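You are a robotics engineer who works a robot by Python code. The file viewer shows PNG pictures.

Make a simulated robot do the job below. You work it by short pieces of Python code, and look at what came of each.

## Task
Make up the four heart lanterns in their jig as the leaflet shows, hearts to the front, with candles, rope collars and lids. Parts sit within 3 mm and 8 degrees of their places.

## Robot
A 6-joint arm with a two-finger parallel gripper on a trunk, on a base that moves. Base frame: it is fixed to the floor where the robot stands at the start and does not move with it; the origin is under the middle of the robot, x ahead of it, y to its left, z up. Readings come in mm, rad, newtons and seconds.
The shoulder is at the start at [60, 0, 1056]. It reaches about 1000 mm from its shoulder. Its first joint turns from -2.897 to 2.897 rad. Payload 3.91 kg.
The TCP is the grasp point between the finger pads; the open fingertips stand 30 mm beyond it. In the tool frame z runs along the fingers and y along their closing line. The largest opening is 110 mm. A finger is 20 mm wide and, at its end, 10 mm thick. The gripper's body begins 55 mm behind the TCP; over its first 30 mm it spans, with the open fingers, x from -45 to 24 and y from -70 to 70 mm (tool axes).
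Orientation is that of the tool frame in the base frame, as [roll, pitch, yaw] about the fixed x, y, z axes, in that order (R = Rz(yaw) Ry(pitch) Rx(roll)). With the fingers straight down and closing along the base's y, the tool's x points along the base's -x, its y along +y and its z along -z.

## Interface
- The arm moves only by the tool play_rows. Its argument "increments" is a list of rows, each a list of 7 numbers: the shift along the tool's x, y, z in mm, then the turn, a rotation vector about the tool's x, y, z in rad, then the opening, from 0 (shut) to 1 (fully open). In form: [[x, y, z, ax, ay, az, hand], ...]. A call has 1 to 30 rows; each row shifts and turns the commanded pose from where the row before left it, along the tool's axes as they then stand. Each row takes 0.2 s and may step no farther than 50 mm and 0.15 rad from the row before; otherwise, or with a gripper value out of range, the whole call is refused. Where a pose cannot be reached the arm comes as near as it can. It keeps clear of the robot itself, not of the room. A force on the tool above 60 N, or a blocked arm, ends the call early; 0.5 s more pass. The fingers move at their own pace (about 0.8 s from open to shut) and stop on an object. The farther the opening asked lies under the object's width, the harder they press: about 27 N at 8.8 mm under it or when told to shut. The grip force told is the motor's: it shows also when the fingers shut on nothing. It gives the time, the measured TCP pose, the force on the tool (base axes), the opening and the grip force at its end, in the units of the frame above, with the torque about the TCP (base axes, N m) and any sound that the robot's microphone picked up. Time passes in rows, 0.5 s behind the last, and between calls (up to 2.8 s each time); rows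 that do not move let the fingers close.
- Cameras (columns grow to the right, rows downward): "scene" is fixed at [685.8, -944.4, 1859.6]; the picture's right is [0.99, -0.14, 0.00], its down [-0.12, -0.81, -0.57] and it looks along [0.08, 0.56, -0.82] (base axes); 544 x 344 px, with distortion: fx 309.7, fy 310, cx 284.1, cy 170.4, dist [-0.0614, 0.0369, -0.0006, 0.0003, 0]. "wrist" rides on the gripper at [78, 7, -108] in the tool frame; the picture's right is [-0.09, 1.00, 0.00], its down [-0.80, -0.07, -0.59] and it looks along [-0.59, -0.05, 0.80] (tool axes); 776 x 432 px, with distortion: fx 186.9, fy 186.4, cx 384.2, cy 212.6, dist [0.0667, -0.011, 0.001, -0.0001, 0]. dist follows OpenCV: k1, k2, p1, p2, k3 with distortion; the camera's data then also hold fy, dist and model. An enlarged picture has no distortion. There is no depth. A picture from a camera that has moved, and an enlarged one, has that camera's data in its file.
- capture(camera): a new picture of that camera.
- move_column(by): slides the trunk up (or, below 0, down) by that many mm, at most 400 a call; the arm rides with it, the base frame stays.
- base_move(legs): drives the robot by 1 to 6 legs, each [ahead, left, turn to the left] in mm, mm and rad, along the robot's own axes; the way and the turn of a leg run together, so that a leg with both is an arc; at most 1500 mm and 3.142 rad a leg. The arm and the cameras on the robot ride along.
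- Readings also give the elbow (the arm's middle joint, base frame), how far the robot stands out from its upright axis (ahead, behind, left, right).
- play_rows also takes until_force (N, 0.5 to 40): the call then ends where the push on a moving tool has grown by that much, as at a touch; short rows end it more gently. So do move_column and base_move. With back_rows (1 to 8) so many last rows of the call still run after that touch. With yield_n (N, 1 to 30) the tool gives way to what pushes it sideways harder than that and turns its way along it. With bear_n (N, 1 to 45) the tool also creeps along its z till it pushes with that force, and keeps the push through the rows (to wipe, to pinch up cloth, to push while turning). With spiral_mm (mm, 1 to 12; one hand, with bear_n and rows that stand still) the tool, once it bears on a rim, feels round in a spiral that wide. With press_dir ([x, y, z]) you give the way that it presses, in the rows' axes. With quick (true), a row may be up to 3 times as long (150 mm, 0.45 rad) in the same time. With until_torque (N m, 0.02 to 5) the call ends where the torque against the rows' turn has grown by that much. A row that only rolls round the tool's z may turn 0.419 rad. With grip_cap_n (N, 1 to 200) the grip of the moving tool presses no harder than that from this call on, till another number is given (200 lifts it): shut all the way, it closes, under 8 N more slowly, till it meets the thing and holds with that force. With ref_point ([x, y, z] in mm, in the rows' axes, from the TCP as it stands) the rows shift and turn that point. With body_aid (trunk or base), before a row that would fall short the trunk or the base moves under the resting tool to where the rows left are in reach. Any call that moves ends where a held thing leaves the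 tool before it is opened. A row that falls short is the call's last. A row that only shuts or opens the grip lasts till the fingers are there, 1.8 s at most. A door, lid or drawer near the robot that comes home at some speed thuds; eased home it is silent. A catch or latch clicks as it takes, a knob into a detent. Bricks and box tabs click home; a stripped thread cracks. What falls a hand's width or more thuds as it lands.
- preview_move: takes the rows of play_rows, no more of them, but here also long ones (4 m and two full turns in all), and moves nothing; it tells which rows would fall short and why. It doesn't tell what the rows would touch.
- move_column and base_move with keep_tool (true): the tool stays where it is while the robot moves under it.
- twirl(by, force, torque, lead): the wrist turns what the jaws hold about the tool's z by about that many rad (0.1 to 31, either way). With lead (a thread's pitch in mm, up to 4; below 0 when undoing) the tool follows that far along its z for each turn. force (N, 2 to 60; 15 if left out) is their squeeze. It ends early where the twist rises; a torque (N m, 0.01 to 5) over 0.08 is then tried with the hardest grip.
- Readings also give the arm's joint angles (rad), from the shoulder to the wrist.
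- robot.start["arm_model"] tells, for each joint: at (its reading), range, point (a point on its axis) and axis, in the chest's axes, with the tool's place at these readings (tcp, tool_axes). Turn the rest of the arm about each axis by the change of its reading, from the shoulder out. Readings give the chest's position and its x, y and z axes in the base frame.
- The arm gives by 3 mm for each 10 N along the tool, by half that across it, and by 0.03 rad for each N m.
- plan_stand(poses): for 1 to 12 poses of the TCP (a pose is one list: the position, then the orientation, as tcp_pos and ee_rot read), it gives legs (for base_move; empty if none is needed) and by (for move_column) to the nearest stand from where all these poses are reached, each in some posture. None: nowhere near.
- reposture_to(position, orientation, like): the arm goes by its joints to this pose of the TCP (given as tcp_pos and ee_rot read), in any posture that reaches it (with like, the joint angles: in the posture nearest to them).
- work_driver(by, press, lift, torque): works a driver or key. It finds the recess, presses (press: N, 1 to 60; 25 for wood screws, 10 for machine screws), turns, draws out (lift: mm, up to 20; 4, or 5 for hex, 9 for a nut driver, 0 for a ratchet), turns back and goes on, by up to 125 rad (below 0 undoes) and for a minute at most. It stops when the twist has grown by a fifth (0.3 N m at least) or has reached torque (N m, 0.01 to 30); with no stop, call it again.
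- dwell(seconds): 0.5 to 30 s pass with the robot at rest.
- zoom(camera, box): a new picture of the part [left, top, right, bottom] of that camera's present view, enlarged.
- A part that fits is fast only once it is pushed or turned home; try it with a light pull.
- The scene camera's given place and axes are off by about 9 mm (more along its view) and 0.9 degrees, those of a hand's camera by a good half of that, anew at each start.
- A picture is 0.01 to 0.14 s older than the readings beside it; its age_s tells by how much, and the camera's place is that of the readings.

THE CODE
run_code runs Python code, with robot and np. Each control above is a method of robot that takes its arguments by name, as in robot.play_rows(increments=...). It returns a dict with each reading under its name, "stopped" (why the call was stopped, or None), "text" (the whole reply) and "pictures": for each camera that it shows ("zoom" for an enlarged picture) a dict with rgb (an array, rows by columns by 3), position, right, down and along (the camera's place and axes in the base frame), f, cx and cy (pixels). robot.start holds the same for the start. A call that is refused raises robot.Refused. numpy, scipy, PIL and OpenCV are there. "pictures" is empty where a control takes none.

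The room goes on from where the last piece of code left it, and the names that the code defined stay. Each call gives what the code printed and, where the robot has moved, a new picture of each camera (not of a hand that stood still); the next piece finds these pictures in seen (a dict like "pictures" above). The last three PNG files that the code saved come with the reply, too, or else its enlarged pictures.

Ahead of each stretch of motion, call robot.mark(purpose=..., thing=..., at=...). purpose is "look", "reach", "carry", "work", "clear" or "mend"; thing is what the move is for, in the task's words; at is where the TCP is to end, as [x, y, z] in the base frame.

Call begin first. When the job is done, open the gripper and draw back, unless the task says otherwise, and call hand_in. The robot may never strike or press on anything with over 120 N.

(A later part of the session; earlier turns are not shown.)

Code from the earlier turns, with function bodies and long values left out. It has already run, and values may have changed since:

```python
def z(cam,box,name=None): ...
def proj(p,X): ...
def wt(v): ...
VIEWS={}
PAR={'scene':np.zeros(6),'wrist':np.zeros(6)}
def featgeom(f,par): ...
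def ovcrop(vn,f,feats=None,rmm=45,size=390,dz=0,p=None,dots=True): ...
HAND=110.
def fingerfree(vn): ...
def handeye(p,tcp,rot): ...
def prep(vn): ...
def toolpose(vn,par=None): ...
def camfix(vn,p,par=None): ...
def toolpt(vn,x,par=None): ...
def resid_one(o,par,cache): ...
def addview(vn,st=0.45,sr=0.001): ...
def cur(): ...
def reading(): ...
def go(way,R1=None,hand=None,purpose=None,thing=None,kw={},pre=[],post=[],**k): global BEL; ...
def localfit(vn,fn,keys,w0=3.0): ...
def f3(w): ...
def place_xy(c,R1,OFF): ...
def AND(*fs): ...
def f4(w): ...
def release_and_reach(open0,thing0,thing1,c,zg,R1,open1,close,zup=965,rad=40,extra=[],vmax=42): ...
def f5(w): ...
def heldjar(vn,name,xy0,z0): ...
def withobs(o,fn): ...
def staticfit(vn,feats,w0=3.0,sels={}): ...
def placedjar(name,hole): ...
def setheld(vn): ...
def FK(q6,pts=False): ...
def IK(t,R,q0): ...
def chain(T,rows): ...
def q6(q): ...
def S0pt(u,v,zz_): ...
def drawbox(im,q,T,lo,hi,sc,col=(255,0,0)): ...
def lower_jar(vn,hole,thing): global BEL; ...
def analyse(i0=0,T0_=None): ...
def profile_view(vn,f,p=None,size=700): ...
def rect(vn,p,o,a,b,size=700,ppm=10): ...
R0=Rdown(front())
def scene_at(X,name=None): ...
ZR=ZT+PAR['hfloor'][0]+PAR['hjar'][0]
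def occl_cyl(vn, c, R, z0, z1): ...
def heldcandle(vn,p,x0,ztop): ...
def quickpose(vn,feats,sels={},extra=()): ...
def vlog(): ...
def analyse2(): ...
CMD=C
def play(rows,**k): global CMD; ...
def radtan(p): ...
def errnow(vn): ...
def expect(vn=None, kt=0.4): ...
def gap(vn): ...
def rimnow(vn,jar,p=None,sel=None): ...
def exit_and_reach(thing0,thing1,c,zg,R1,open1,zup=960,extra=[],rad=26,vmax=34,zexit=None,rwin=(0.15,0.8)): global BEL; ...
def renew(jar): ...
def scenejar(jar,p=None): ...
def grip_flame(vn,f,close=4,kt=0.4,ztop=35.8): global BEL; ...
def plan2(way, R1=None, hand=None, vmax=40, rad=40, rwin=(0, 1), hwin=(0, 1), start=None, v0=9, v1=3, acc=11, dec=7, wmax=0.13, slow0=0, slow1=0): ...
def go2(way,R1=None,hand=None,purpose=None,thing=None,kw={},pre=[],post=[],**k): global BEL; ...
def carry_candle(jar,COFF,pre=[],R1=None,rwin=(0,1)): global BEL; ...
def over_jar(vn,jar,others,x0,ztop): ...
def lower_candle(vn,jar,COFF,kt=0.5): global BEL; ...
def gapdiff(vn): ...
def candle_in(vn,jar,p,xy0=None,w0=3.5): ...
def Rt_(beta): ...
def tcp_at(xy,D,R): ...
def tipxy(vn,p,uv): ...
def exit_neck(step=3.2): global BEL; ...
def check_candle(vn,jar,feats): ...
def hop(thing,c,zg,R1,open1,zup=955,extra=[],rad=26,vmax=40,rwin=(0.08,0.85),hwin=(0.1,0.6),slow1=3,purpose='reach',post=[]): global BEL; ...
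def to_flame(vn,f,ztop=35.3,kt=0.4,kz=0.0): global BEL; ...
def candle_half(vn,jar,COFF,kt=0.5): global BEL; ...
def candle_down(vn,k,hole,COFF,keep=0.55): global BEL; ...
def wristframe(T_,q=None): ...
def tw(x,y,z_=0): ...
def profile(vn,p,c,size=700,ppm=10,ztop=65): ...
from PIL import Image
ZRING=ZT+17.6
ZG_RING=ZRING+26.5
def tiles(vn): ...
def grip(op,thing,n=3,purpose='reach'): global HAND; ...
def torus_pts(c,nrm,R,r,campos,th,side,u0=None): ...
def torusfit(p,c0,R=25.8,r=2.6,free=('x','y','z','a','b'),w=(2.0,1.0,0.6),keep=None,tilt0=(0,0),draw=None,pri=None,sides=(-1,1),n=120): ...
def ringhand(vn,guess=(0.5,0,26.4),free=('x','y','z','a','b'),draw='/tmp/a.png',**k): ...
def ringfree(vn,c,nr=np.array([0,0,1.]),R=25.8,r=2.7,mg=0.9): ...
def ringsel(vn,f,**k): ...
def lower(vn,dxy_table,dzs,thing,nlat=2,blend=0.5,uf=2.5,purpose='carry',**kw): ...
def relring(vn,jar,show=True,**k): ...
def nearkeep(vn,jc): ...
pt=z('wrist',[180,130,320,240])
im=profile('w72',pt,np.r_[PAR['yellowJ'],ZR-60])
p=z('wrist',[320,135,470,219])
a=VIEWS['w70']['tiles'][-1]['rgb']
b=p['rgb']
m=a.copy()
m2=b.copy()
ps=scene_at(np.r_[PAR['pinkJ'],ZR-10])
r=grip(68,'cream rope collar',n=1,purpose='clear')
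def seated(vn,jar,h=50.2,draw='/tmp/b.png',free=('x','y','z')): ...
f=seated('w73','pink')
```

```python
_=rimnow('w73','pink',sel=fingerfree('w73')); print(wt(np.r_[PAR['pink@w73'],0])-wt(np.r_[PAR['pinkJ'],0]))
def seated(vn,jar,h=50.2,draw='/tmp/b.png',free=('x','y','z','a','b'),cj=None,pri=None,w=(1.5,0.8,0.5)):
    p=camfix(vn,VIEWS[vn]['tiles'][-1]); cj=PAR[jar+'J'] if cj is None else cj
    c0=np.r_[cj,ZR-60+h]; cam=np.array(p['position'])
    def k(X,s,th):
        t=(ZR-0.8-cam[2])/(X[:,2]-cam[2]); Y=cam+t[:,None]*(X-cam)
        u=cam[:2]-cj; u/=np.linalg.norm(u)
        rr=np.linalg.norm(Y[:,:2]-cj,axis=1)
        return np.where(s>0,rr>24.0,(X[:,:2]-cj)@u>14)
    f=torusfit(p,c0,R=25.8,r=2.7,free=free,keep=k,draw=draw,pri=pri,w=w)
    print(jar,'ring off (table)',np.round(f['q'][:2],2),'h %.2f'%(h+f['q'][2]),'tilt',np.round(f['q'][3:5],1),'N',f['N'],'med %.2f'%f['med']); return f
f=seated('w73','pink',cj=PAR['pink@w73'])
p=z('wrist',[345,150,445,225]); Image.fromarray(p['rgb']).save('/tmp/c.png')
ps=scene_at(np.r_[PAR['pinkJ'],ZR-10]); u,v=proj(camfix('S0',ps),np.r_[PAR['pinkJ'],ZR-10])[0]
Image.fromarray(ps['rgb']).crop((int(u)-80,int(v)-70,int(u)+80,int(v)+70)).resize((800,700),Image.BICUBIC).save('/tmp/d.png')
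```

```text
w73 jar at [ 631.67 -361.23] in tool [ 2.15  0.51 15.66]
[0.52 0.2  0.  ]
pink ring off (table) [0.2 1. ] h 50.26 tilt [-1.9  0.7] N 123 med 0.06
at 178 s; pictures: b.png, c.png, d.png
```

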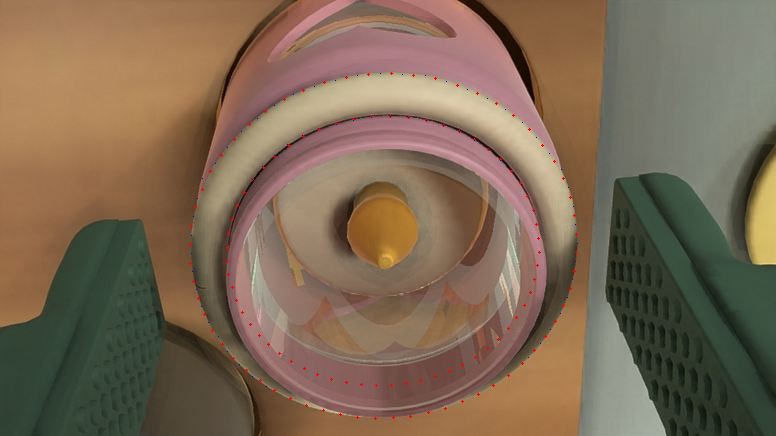

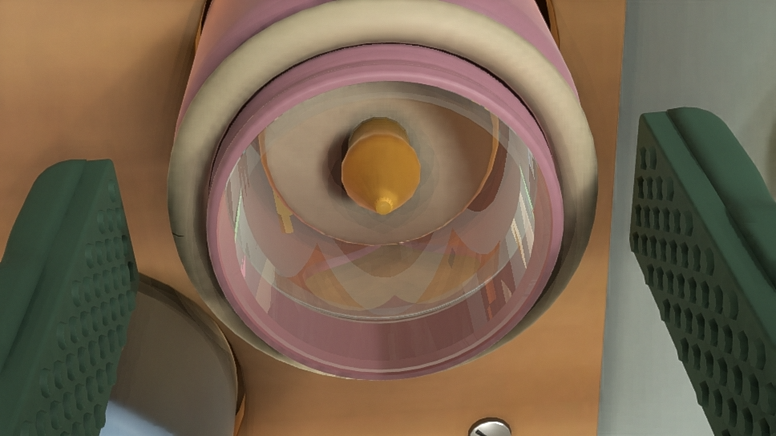

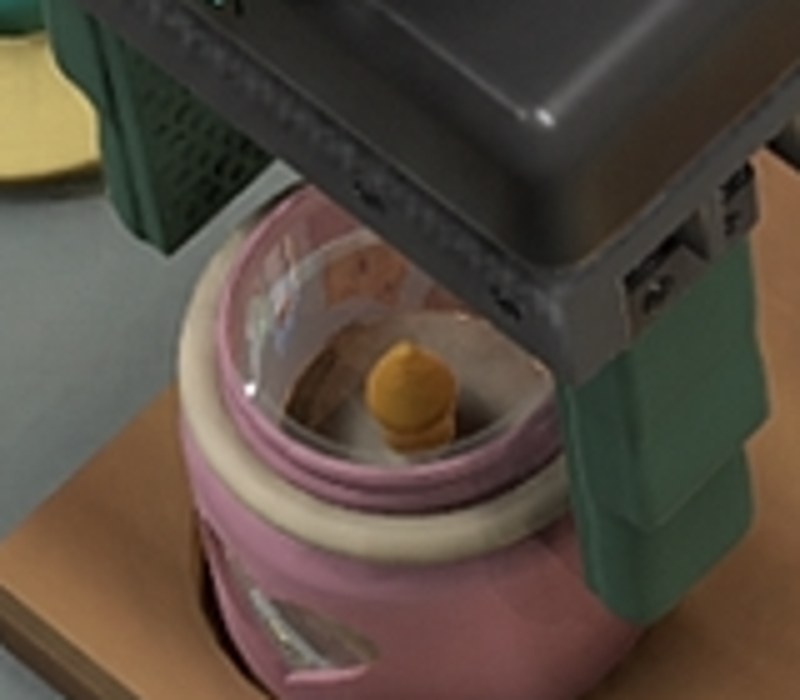

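```python
print('err w73',errnow('w73')[0])
BIAS=np.array([0.1,0.1,0.])
def ringat(vn,name):
    tp,tR=toolpose(vn); o=tR.inv().apply(featgeom(name,PAR)[0]-tp); print(name,'in tool',np.round(o,2),'errnow',np.round(errnow(vn)[0],2)); return o
hop('cream rope collar',PAR['cr2'],ZG_RING,R0,68,zup=950)
quickpose('w74',['cr2','orange','purple','teal','cr3'],extra=[[310,125,470,215]])
ringat('w74','cr2'); Image.fromarray(VIEWS['w74']['tiles'][-1]['rgb']).save('/tmp/a.png')
```

```text
err w73 [ 0.51 -0.72 -0.69]
t 182.2 tcp [963.7, -560.7, 865.6] rot [-3.14, 0.001, -2.404] F [-1.2, 1.4, 0.3] T [-0.01, -0.02, -0.02] open 68.3 grip 0.1 stopped None
   rows 17 err [2.5  0.35 1.6 ] mrad [-0.51 -1.81  1.1 ]
w74 pose corr [ 0.2   0.07 -0.44  0.1  -0.25  0.01] cr2:120/0.15 cr2:120/0.14 orange:76/0.06 orange:80/0.06 purple:83/0.05 purple:87/0.10 teal:89/0.15 teal:91/0.11 cr3:89/0.07 cr3:98/0.09
cr2 in tool [ 1.71  1.44 28.13] errnow [ 2.13 -0.13  1.75]
at 182 s; pictures: scene, wrist, a.png, a.png
```

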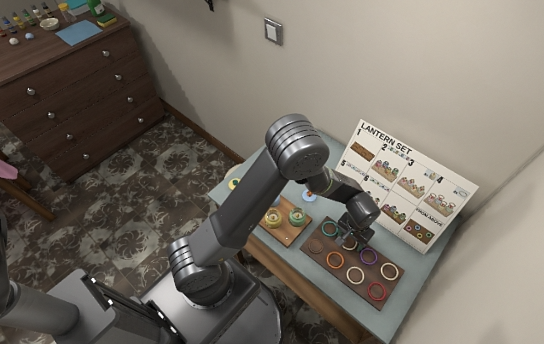

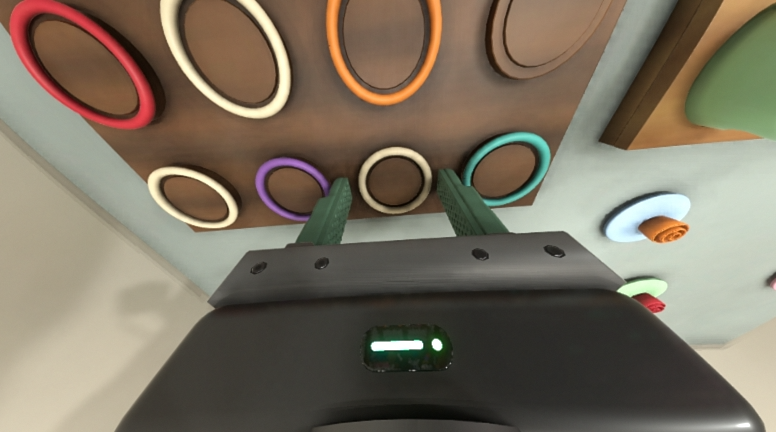

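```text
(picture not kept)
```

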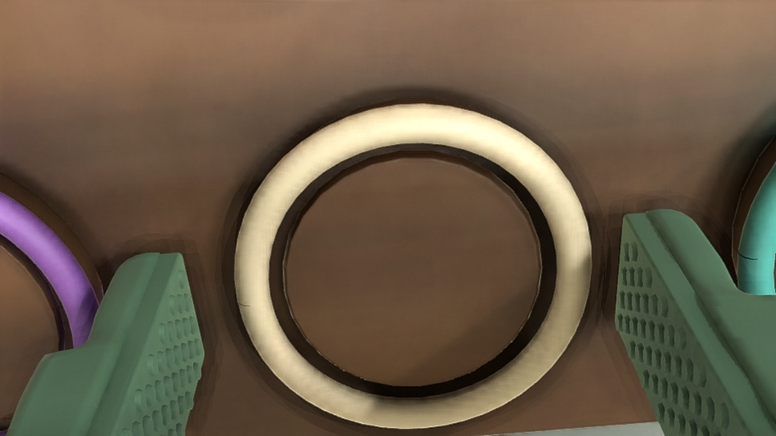

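```python
def closeat(vn,name,want=(0.5,0,26.3),op=52,thing='cream rope collar',blend=0.5,thr=0.7):
    global HAND
    tp,tR=toolpose(vn); c=featgeom(name,PAR)[0]; goal=c-tR.apply(want)
    start=blend*CMD[0]+(1-blend)*tp; d=goal-start
    robot.mark(purpose='reach',thing=thing,at=[float(x) for x in goal])
    if np.linalg.norm(goal-tp)<1.3 or np.linalg.norm(d)<thr: rows=[[0,0,0,0,0,0,op/110.]]*2
    else: rows=[list(CMD[1].inv().apply(d))+[0,0,0,(HAND-4)/110.]]+[[0,0,0,0,0,0,op/110.]]*2
    print('step',np.round(rows[0][:3],2))
    r=play(rows); HAND=op; return r
r=closeat('w74','cr2')
quickpose('w75',['orange','purple','teal','cr3'],extra=[[320,135,470,219]])
OFFR,_,f=ringhand('w75',free=('x','y','z')); print(errnow('w75')[0])
```

```text
step [0.34 0.81 0.95]
t 183.3 tcp [961.5, -559.6, 866.3] rot [-3.141, -0.001, -2.404] F [0.2, 0.6, 0.4] T [0.03, -0.02, 0.01] open 56.3 grip 13.1 stopped None mean force: [-0.01, 0.04, 0.1]
w75 pose corr [ 0.55 -0.43 -1.04  0.08 -0.48 -0.22] orange:77/0.07 orange:82/0.06 purple:92/0.06 purple:99/0.12 teal:93/0.16 teal:99/0.11 cr3:90/0.05 cr3:100/0.11
w75 ring in tool [ 0.76 -0.04 27.2 ] normal in tool [ 0. -0. -1.] tilt [0. 0.] R,r [25.8  2.6] N 216 med 0.11
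[1.54 0.77 2.24]
at 183 s; pictures: scene, wrist, a.png, a.png
```

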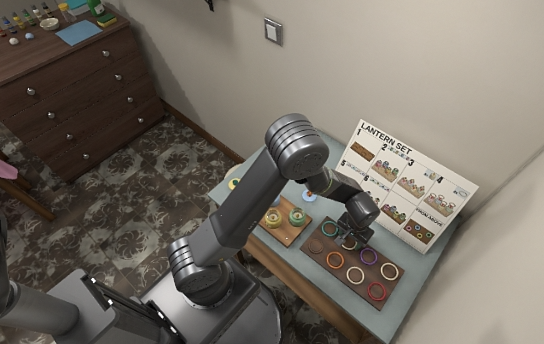

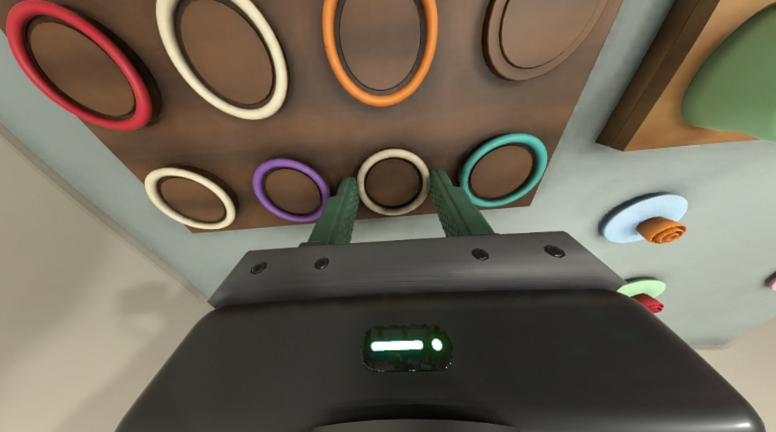

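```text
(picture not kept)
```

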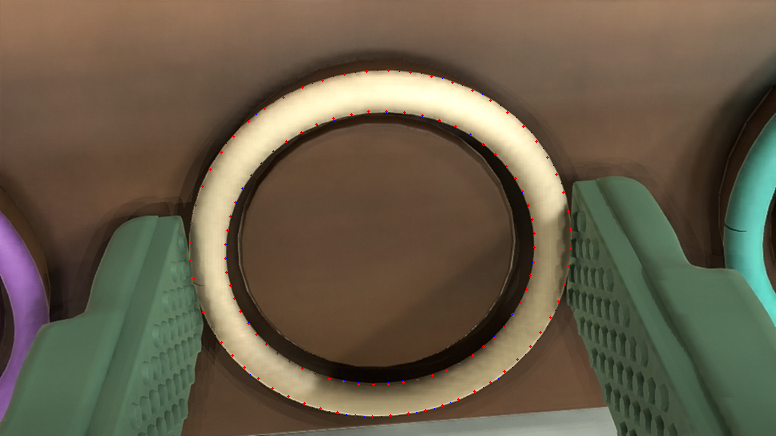

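```python
NV_=76
def over(jar,vn,feats,thing,hgap=6.5):
    cj=PAR[jar+'J'].copy()
    hop(thing,place_xy(cj,R0,OFFR)[:2],ZR+hgap+OFFR[2],R0,HAND,zup=950,purpose='carry')
    quickpose(vn,feats,extra=[[320,130,470,214+6]])
    return check_over(jar,vn)
def check_over(jar,vn):
    off,nt,f=ringhand(vn,guess=OFFR)
    d=wt(np.r_[f['c'][:2],0])[:2]-wt(np.r_[PAR[jar+'J'],0])[:2]
    print('ring - stored jar (table)',np.round(d,2),'ring h %.2f'%(f['c'][2]-ZR+60),'errnow',np.round(errnow(vn)[0],2),'tool-CMD (table)',np.round(wt(toolpose(vn)[0])-wt(CMD[0]),2))
    _=rimnow(vn,jar,sel=AND(fingerfree(vn),ringsel(vn,f))); key=f'{jar}@{vn}'
    print('ring - seen jar',np.round(wt(np.r_[f['c'][:2],0])[:2]-wt(np.r_[PAR[key],0])[:2],2))
    im=ovcrop(vn,jar+'J',[jar+'J',jar+'JB'],rmm=36,size=700,dz=0,p=VIEWS[vn]['tiles'][-1])
    (im if isinstance(im,Image.Image) else Image.fromarray(im)).save('/tmp/b.png')
    return d,f
d,f=over('blue','w76',['lidY','yellowJ','greenJ'],'cream rope collar')
```

```text
t 187.3 tcp [716.9, -365.5, 926.5] rot [-3.141, -0.001, -2.404] F [0.0, 0.4, -0.5] T [0.03, -0.02, 0.03] open 56.3 grip 13.5 stopped None
   rows 15 err [ 0.19 -0.76  0.43] mrad [-1.11  0.34  1.1 ]
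w76 pose corr [ 0.53  0.5   0.07 -0.35 -0.87 -0.45] lidY:119/0.25 yellowJ:120/0.07 greenJ:120/0.09
w76 ring in tool [ 0.87 -0.08 26.84] normal in tool [-0.01 -0.01 -1.  ] tilt [-0.7  0.2] R,r [25.8  2.6] N 216 med 0.09
ring - stored jar (table) [ 0.37 -0.36] ring h 67.41 errnow [-0.14 -0.23  0.55] tool-CMD (table) [ 0.25 -0.1   0.55]
w76 jar at [ 716.86 -364.24] in tool [-0.71  0.61 34.25]
ring - seen jar [ 0.68 -1.57]
at 187 s; pictures: scene, wrist, a.png, a.png, b.png
```

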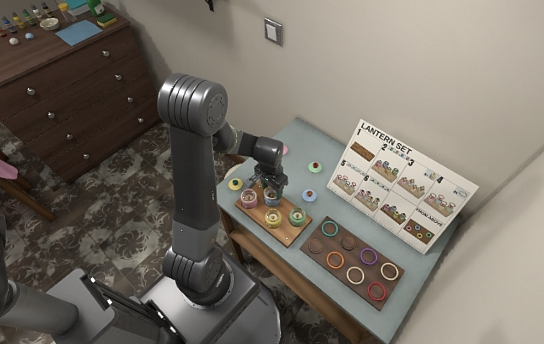

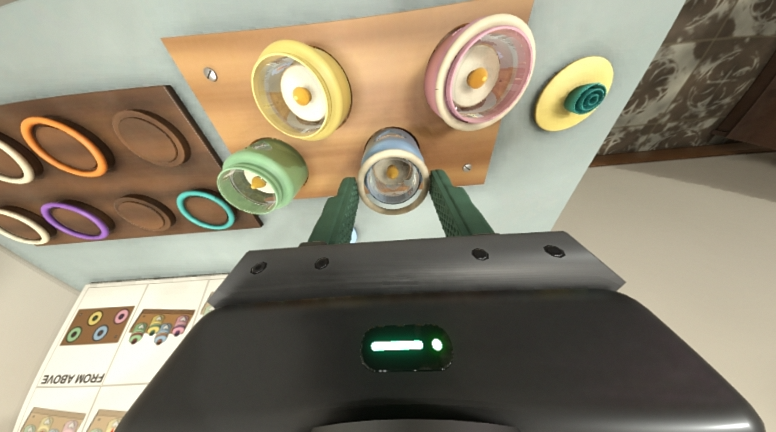

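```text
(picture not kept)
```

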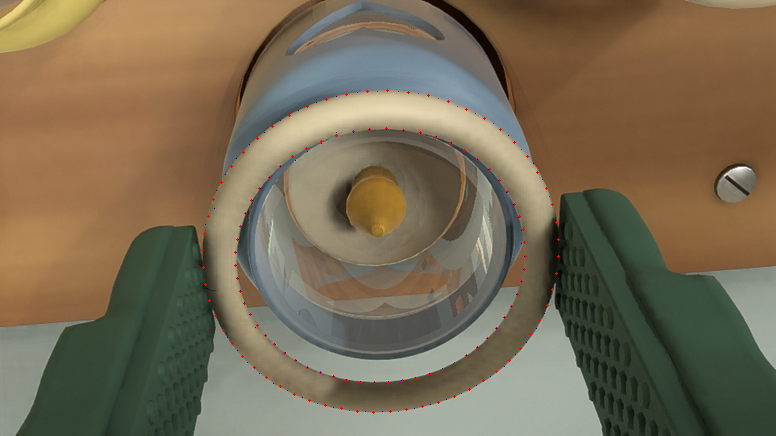

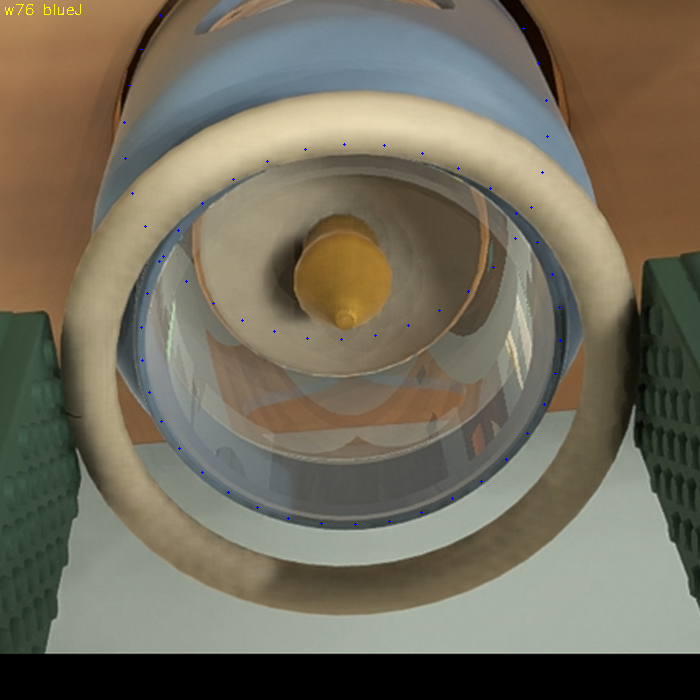

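```python
r=lower('w76',(-0.37,0.45),[1.5,2,2,2,2,2,2,1.5,1.2,1,1,1],'cream rope collar',nlat=1,uf=3.0)
quickpose('w77',['lidY','yellowJ','greenJ'],extra=[[320,135,470,219]])
tp,tR=toolpose('w77'); print('ring h by hand',tp[2]-OFFR[2]-ZR+60,'tool-CMD',wt(tp)-wt(CMD[0]))
f=seated('w77','blue',h=tp[2]-OFFR[2]-ZR+60)
```

```text
lateral cmd (table) [-0.26  0.36]
t 190.0 tcp [716.9, -365.3, 908.5] rot [-3.141, -0.001, -2.404] F [0.1, 0.0, 0.1] T [0.0, -0.01, 0.01] open 56.3 grip 12.6 stopped stopped in row 11: the force on the tool changed by as much as was asked; the commanded pose now lies on the row's line, as far along as the tool got
w77 pose corr [ 0.23  0.46  0.54 -0.2  -0.45 -0.52] lidY:120/0.24 yellowJ:120/0.06 greenJ:117/0.08
ring h by hand 50.683987715577814 tool-CMD [ 1.08 -0.35  1.76]
blue ring off (table) [ 0.99 -0.34] h 51.28 tilt [-0.7  0.7] N 126 med 0.13
at 190 s; pictures: scene, wrist, a.png, b.png
```

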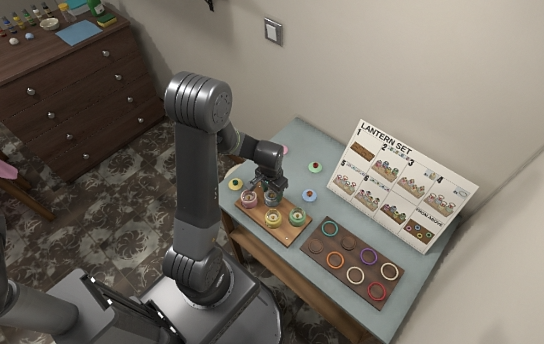

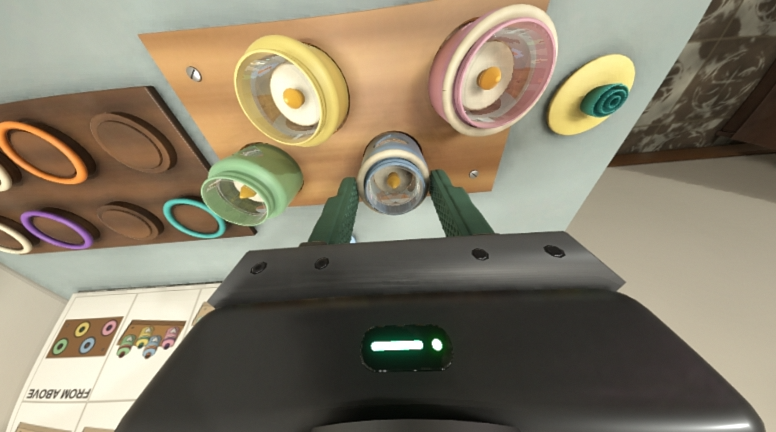

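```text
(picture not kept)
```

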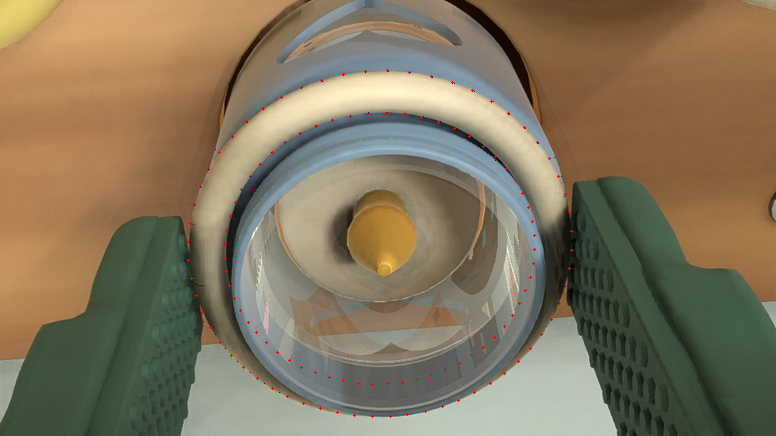

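```python
r=grip(68,'cream rope collar',n=1,purpose='clear')
quickpose('w78',['lidY','yellowJ','greenJ'],extra=[[320,135,470,219]])
_=rimnow('w78','blue',sel=fingerfree('w78')); print('jar moved',wt(np.r_[PAR['blue@w78'],0])-wt(np.r_[PAR['blueJ'],0]))
f=seated('w78','blue',cj=PAR['blue@w78']); print(errnow('w78')[0])
ok=abs(f['c'][2]-ZR+60-50.3)<1.3 and np.abs(f['q'][3:5]).max()<4
if ok:
    hop('cream rope collar',PAR['cr3'],ZG_RING-0.5,R0,68,zup=950)
    quickpose('w79',['cr3','orange','red'],extra=[[310,125,470,215]])
    ringat('w79','cr3'); Image.fromarray(VIEWS['w79']['tiles'][-1]['rgb']).save('/tmp/c.png')
```

```text
t 190.8 tcp [718.3, -363.9, 909.3] rot [-3.14, -0.001, -2.404] F [-1.2, -0.3, -0.6] T [-0.02, 0.02, 0.0] open 68.2 grip 0.3 stopped None mean force: [0.03, 0.07, 0.19]
w78 pose corr [-0.16 -0.7  -0.22 -0.61 -0.55 -0.25] lidY:119/0.27 yellowJ:120/0.05 greenJ:118/0.07
w78 jar at [ 716.3 -365.2] in tool [ 1.31  0.41 17.45]
jar moved [0.02 0.15 0.  ]
blue ring off (table) [0.64 0.36] h 50.22 tilt [-0.8  1.7] N 123 med 0.07
[ 0.4  -0.72  1.32]
t 195.3 tcp [956.6, -675.0, 865.1] rot [-3.139, -0.003, -2.405] F [0.0, -0.6, 0.5] T [0.03, -0.01, 0.01] open 68.2 grip 0.1 stopped None
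   rows 18 err [1.01 0.54 1.6 ] mrad [-3.94  0.48  0.11]
w79 pose corr [ 0.82 -0.45 -0.72 -0.04  0.1  -0.36] cr3:120/0.14 cr3:120/0.14 orange:86/0.15 orange:88/0.13 red:83/0.15 red:86/0.18
cr3 in tool [ 0.24  1.55 27.31] errnow [ 1.26 -0.66  1.43]
at 195 s; pictures: scene, wrist, b.png, a.png, c.png
```

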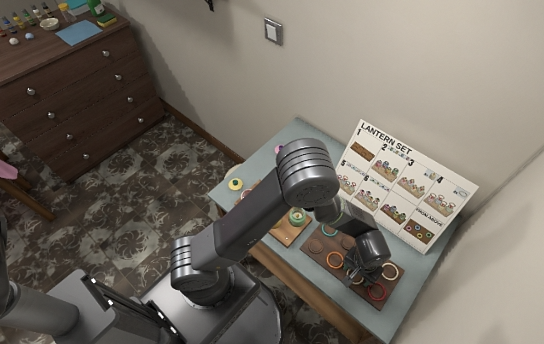

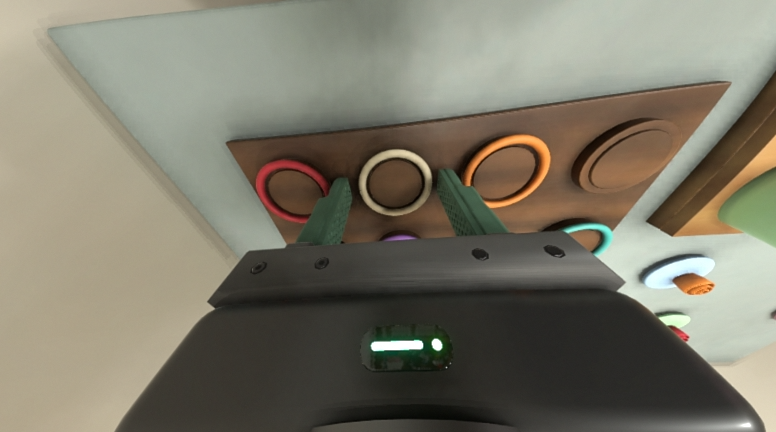

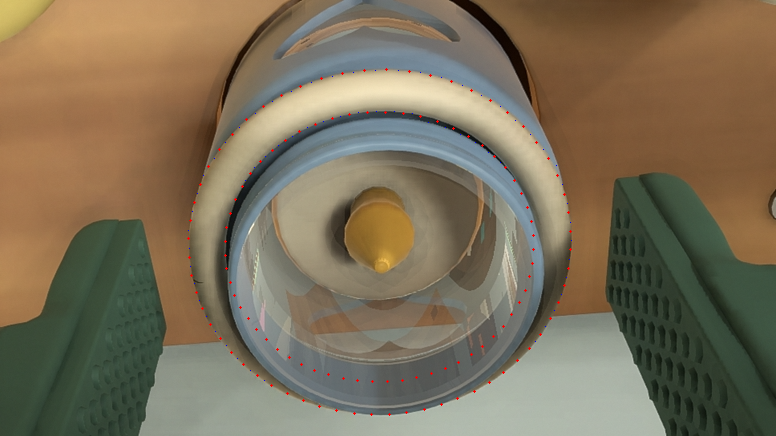

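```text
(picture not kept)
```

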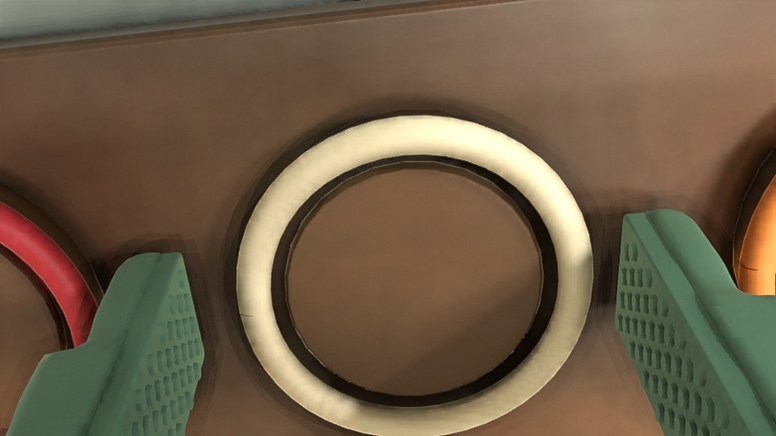

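```python
r=grip(52,'cream rope collar',n=2)
quickpose('w80',['orange','red'],extra=[[320,135,470,219]])
OFFR,nt,f=ringhand('w80',free=('x','y','z','a'),pri={'a':1.0}); print(errnow('w80')[0])
if 55.5<r['opening']<57.2 and r['gripper_force']>9 and OFFR[2]<28 and f['med']<0.2:
    d,f=over('yellow','w81',['lidY','greenJ','orange','teal'],'cream rope collar')
```

```text
t 196.4 tcp [956.7, -675.0, 865.0] rot [-3.136, 0.001, -2.405] F [-0.6, 0.3, 1.1] T [0.0, 0.03, -0.06] open 56.8 grip 13.2 stopped None mean force: [0.36, -0.08, 0.33]
w80 pose corr [ 0.04 -1.06 -0.33 -0.12  0.23 -0.49] orange:93/0.14 orange:101/0.16 red:91/0.12 red:96/0.24
w80 ring in tool [ 0.73 -0.07 26.58] normal in tool [-0.01 -0.01 -1.  ] tilt [-0.3  0. ] R,r [25.8  2.6] N 216 med 0.12
[ 1.3  -0.38  1.33]
t 200.4 tcp [711.8, -448.9, 927.5] rot [-3.135, 0.001, -2.404] F [-0.2, -0.3, -0.3] T [0.01, 0.03, 0.07] open 56.4 grip 12.6 stopped None
   rows 16 err [0.17 1.32 2.04] mrad [-4.21 -5.17  1.1 ]
w81 pose corr [-0.01 -0.35  0.4  -0.56 -0.42 -0.18] lidY:78/0.10 orange:120/0.10 orange:120/0.20 teal:51/0.15 teal:50/0.08
w81 ring in tool [ 0.49 -0.14 26.76] normal in tool [-0.01 -0.01 -1.  ] tilt [-0.5  0.1] R,r [25.8  2.6] N 216 med 0.10
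ring - stored jar (table) [0.1  0.92] ring h 68.62 errnow [0.8  0.18 2.29] tool-CMD (table) [-0.16  0.8   2.29]
w81 jar at [ 709.98 -451.22] in tool [ 2.59  0.46 35.37]
ring - seen jar [0.53 2.09]
at 200 s; pictures: scene, wrist, a.png, a.png, b.png
```

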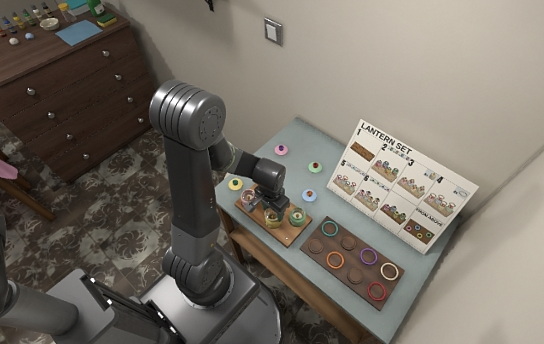

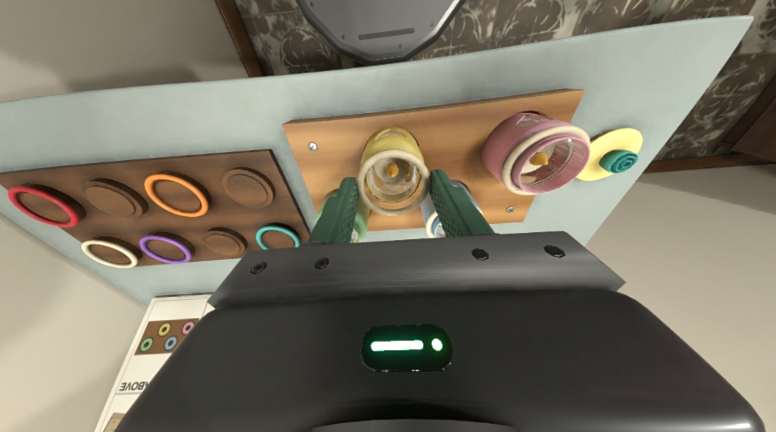

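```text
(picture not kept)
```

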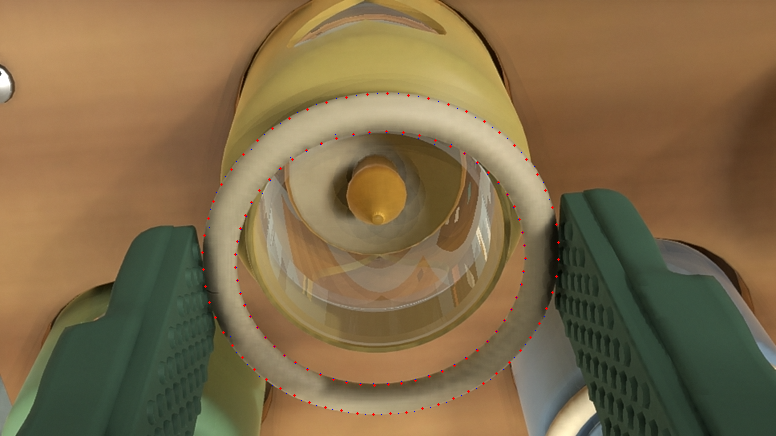

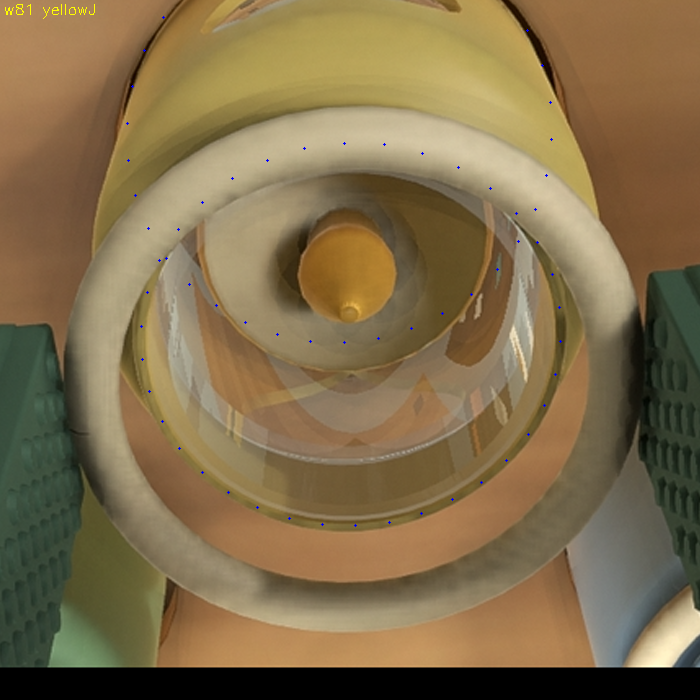

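```python
r=lower('w81',(-0.1,-0.92),[1.5,2,2,2,2,2,1.8,1.5,1.2,1,1,1,1],'cream rope collar',nlat=1,uf=3.0,blend=0.6)
quickpose('w82',['lidY','orange','teal'],extra=[[320,135,470,219]])
tp,tR=toolpose('w82'); hh=tp[2]-OFFR[2]-ZR+60; print('ring h by hand',hh,'tool-CMD',wt(tp)-wt(CMD[0]))
f=seated('w82','yellow',h=hh)
```

```text
lateral cmd (table) [-0.12 -0.56]
t 203.4 tcp [711.1, -451.7, 910.4] rot [-3.135, 0.001, -2.404] F [-0.4, 0.1, 0.8] T [0.03, -0.02, 0.01] open 56.4 grip 12.9 stopped stopped in row 13: the force on the tool changed by as much as was asked; the commanded pose now lies on the row's line, as far along as the tool got
w82 pose corr [ 0.22 -0.04 -0.09 -0.3  -0.26 -0.61] lidY:83/0.16 orange:120/0.09 orange:120/0.21 teal:19/0.12
ring h by hand 51.235406492440234 tool-CMD [ 1.21 -0.13 -0.22]
yellow ring off (table) [ 1.34 -0.9 ] h 52.00 tilt [-1.   0.2] N 127 med 0.19
at 203 s; pictures: scene, wrist, a.png, b.png
```

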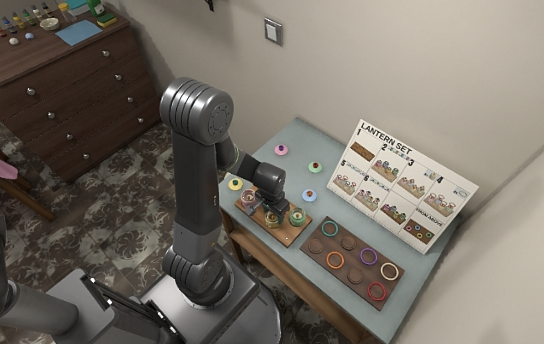

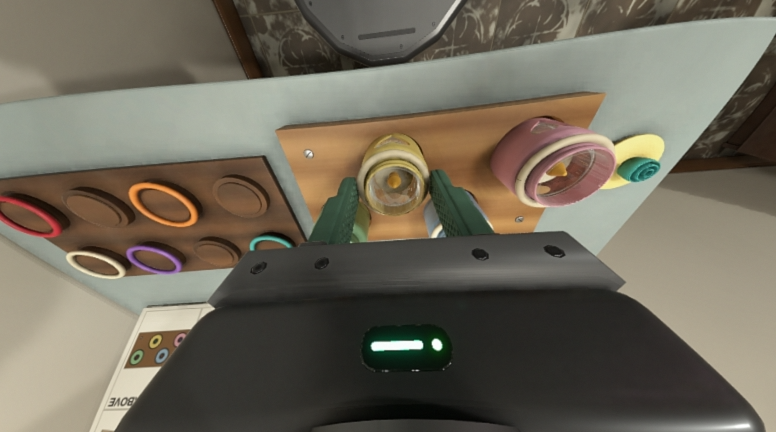

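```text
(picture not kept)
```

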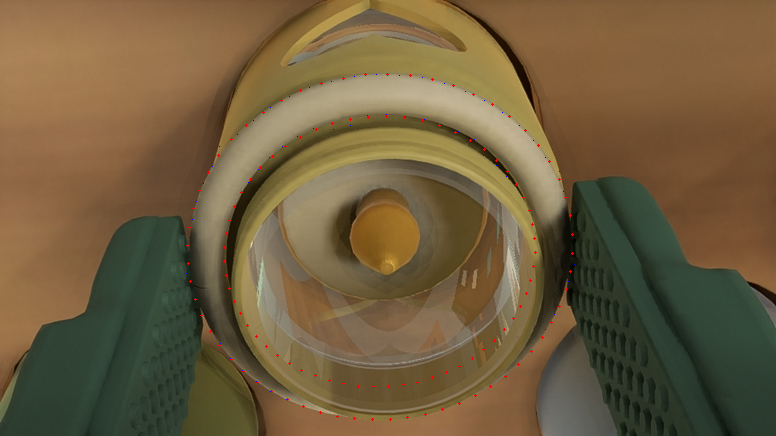

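```python
def release_check(jar,vn,feats,thing,h=50.3,op=68):
    r=grip(op,thing,n=1,purpose='clear')
    quickpose(vn,feats,extra=[[320,135,470,219]])
    _=rimnow(vn,jar,sel=fingerfree(vn)); key=f'{jar}@{vn}'; print('jar moved',np.round(wt(np.r_[PAR[key],0])-wt(np.r_[PAR[jar+'J'],0]),2))
    f=seated(vn,jar,cj=PAR[key],h=h); print('errnow',errnow(vn)[0])
    return abs(f['c'][2]-ZR+60-h)<1.3 and np.abs(f['q'][3:5]).max()<4
def toring(name,vn,feats,thing,er=1.3,ez=1.4,zt_=26.4):
    c=PAR[name].copy(); u=c-np.array([440,-686.]); u/=np.linalg.norm(u)
    hop(thing,c-er*u,ZRING+zt_-ez,R0,68,zup=950)
    quickpose(vn,[name]+feats,extra=[[310,125,470,215]])
    o=ringat(vn,name); Image.fromarray(VIEWS[vn]['tiles'][-1]['rgb']).save('/tmp/c.png'); return o
if release_check('yellow','w83',['lidY','orange'],'cream rope collar'):
    o=toring('cr4','w84',['purple','red','orange'],'cream rope collar')
```

```text
t 204.2 tcp [711.5, -451.2, 910.1] rot [-3.135, -0.001, -2.404] F [0.6, -0.7, 0.1] T [-0.01, 0.02, 0.0] open 68.4 grip 0.1 stopped None mean force: [0.15, 0.27, 0.04]
w83 pose corr [ 0.29 -0.49 -0.26 -0.66 -0.44 -1.01] lidY:82/0.22 orange:120/0.11 orange:120/0.19
w83 jar at [ 711.33 -450.83] in tool [ 0.47  0.59 17.58]
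jar moved [0.17 0.1  0.  ]
yellow ring off (table) [0.93 0.16] h 49.98 tilt [0.8 2.1] N 122 med 0.09
errnow [ 0.57 -0.8  -0.46]
t 208.9 tcp [1069.6, -677.3, 865.0] rot [-3.135, -0.001, -2.404] F [-0.7, 0.3, -0.6] T [-0.02, -0.01, 0.0] open 68.4 grip 0.1 stopped None
   rows 18 err [0.78 0.99 2.5 ] mrad [-5.55 -3.69  1.11]
not seen orange
w84 pose corr [ 0.37 -1.28 -1.07 -0.21 -0.41  0.36] cr4:120/0.15 cr4:120/0.14 purple:83/0.16 purple:86/0.12 red:79/0.07 red:84/0.25
cr4 in tool [-0.31  0.09 26.87] errnow [0.99 0.04 1.99]
at 209 s; pictures: scene, wrist, b.png, a.png, c.png
```

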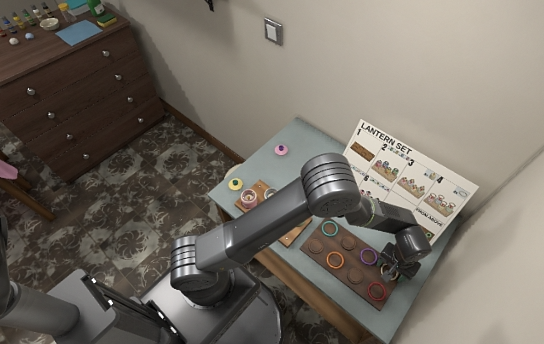

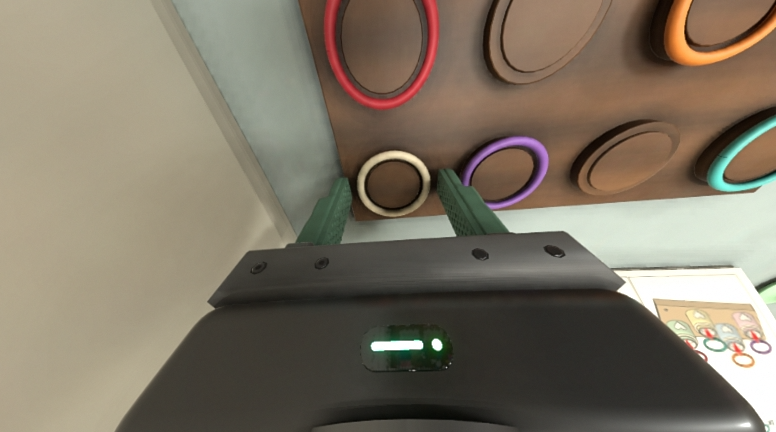

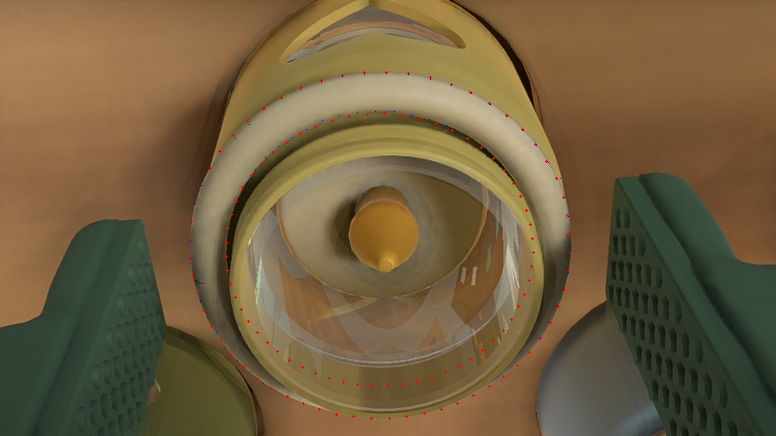

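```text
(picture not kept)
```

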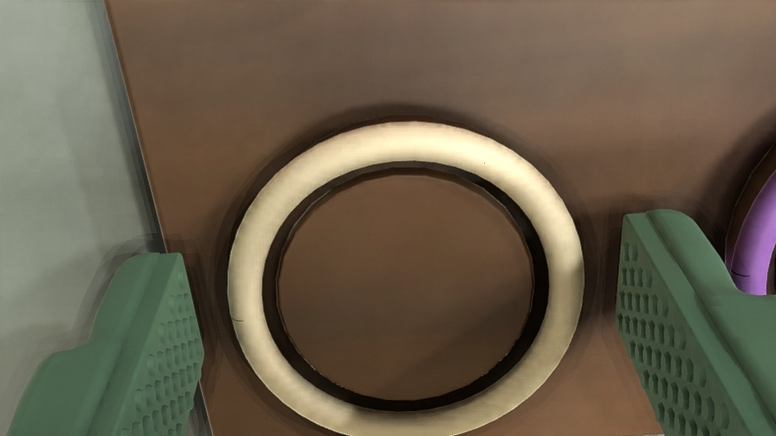

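```python
def take_ring(vn,feats,thing):
    global OFFR
    r=grip(52,thing,n=2)
    quickpose(vn,feats,extra=[[320,135,470,219]])
    OFFR,nt,f=ringhand(vn,free=('x','y','z','a'),pri={'a':1.0}); print('errnow',errnow(vn)[0])
    return 55.5<r['opening']<57.2 and r['gripper_force']>9 and OFFR[2]<28.2 and f['med']<0.2
if take_ring('w85',['purple','red'],'cream rope collar'):
    d,f=over('green','w86',['lidY','orange','teal','purple'],'cream rope collar',hgap=5.5)
```

```text
t 209.8 tcp [1069.8, -677.2, 865.1] rot [-3.137, -0.003, -2.404] F [-1.2, -0.4, 2.4] T [0.02, -0.03, -0.03] open 56.7 grip 13.0 stopped None mean force: [-0.38, 0.05, 0.45]
w85 pose corr [ 0.13 -1.27 -0.67 -0.08 -0.22  0.26] purple:91/0.15 purple:94/0.12 red:79/0.07 red:84/0.26
w85 ring in tool [-0.11 -0.04 27.12] normal in tool [-0.01 -0.01 -1.  ] tilt [-0.4  0. ] R,r [25.8  2.6] N 214 med 0.13
errnow [0.97 0.16 2.46]
t 213.9 tcp [799.5, -456.4, 924.4] rot [-3.137, -0.003, -2.404] F [0.0, 0.1, 0.7] T [-0.02, -0.02, 0.01] open 56.7 grip 13.3 stopped None
   rows 16 err [ 2.27 -1.89 -0.59] mrad [-5.42 -0.87  1.11]
w86 pose corr [-0.04  0.25 -0.13 -0.75 -0.43  0.01] lidY:49/0.13 orange:120/0.11 orange:120/0.14 teal:71/0.13 teal:73/0.11 purple:120/0.34 purple:120/0.30
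w86 ring in tool [-0.15 -0.08 27.16] normal in tool [-0.01 -0.01 -1.  ] tilt [-0.8  0.1] R,r [25.8  2.6] N 214 med 0.08
ring - stored jar (table) [1.71 0.55] ring h 64.64 errnow [ 1.   -1.38 -0.81] tool-CMD (table) [ 1.54  0.72 -0.81]
w86 jar at [ 797.79 -453.35] in tool [-0.71  2.17 31.79]
ring - seen jar [ 2.22 -0.54]
at 214 s; pictures: scene, wrist, a.png, a.png, b.png
```

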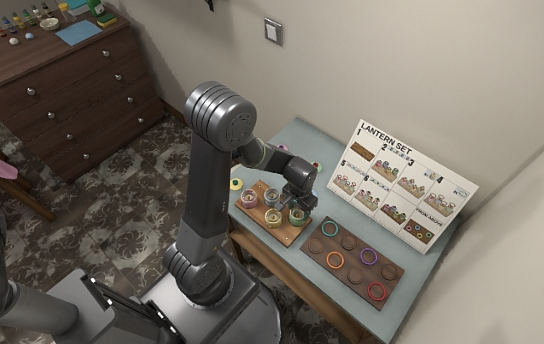

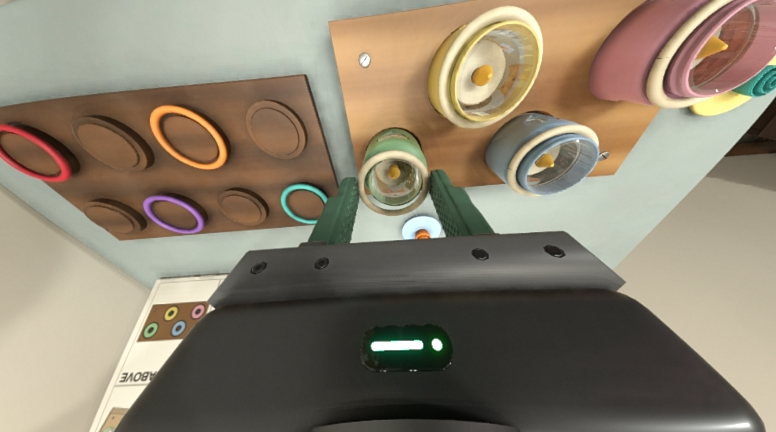

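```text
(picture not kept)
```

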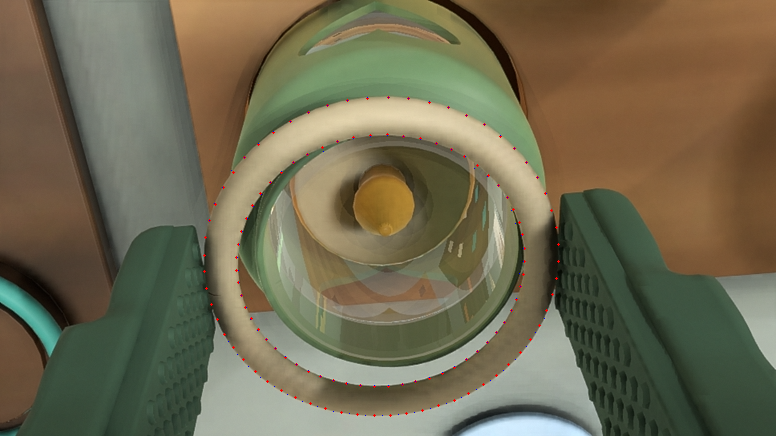

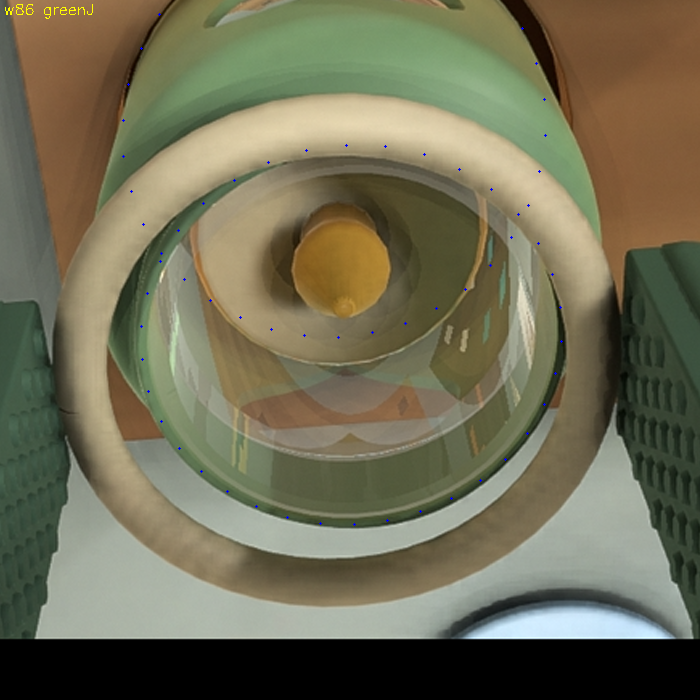

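```python
r=lower('w86',(-1.75,-0.5),[0.3,1.0,1.5,2,2,2,2,1.5,1.2,1,1,1,1],'cream rope collar',nlat=1,uf=3.0,blend=0.6)
def after_lower(jar,vn,feats):
    quickpose(vn,feats,extra=[[320,135,470,219]])
    tp,tR=toolpose(vn); hh=tp[2]-OFFR[2]-ZR+60; print('ring h by hand %.2f'%hh,'tool-CMD',np.round(wt(tp)-wt(CMD[0]),2),'ring-jar',np.round(wt(tp+tR.apply(OFFR))[:2]-wt(np.r_[PAR[jar+'J'],0])[:2],2))
    Image.fromarray(VIEWS[vn]['tiles'][-1]['rgb']).save('/tmp/b.png'); return hh
hh=after_lower('green','w87',['orange','teal','purple'])
```

```text
lateral cmd (table) [-1.14 -0.15]
t 216.9 tcp [797.3, -453.8, 911.3] rot [-3.136, -0.003, -2.404] F [0.9, -1.1, 1.1] T [-0.09, -0.04, 0.02] open 56.7 grip 13.3 stopped stopped in row 12: the force on the tool changed by as much as was asked; the commanded pose now lies on the row's line, as far along as the tool got
w87 pose corr [-0.31  0.14 -0.53 -0.16  0.3  -0.03] orange:120/0.12 orange:120/0.15 teal:75/0.11 teal:79/0.16 purple:120/0.29 purple:120/0.27
ring h by hand 50.93 tool-CMD [-0.39  1.02 -0.89] ring-jar [-1.36  0.64]
at 217 s; pictures: scene, wrist, a.png, b.png
```

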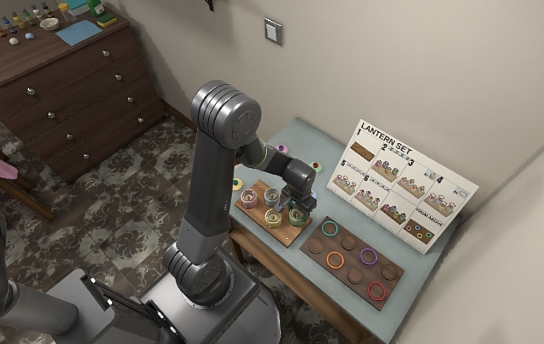

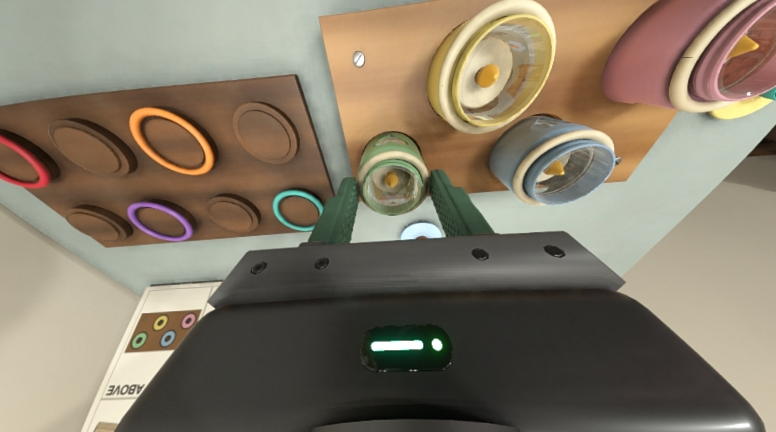

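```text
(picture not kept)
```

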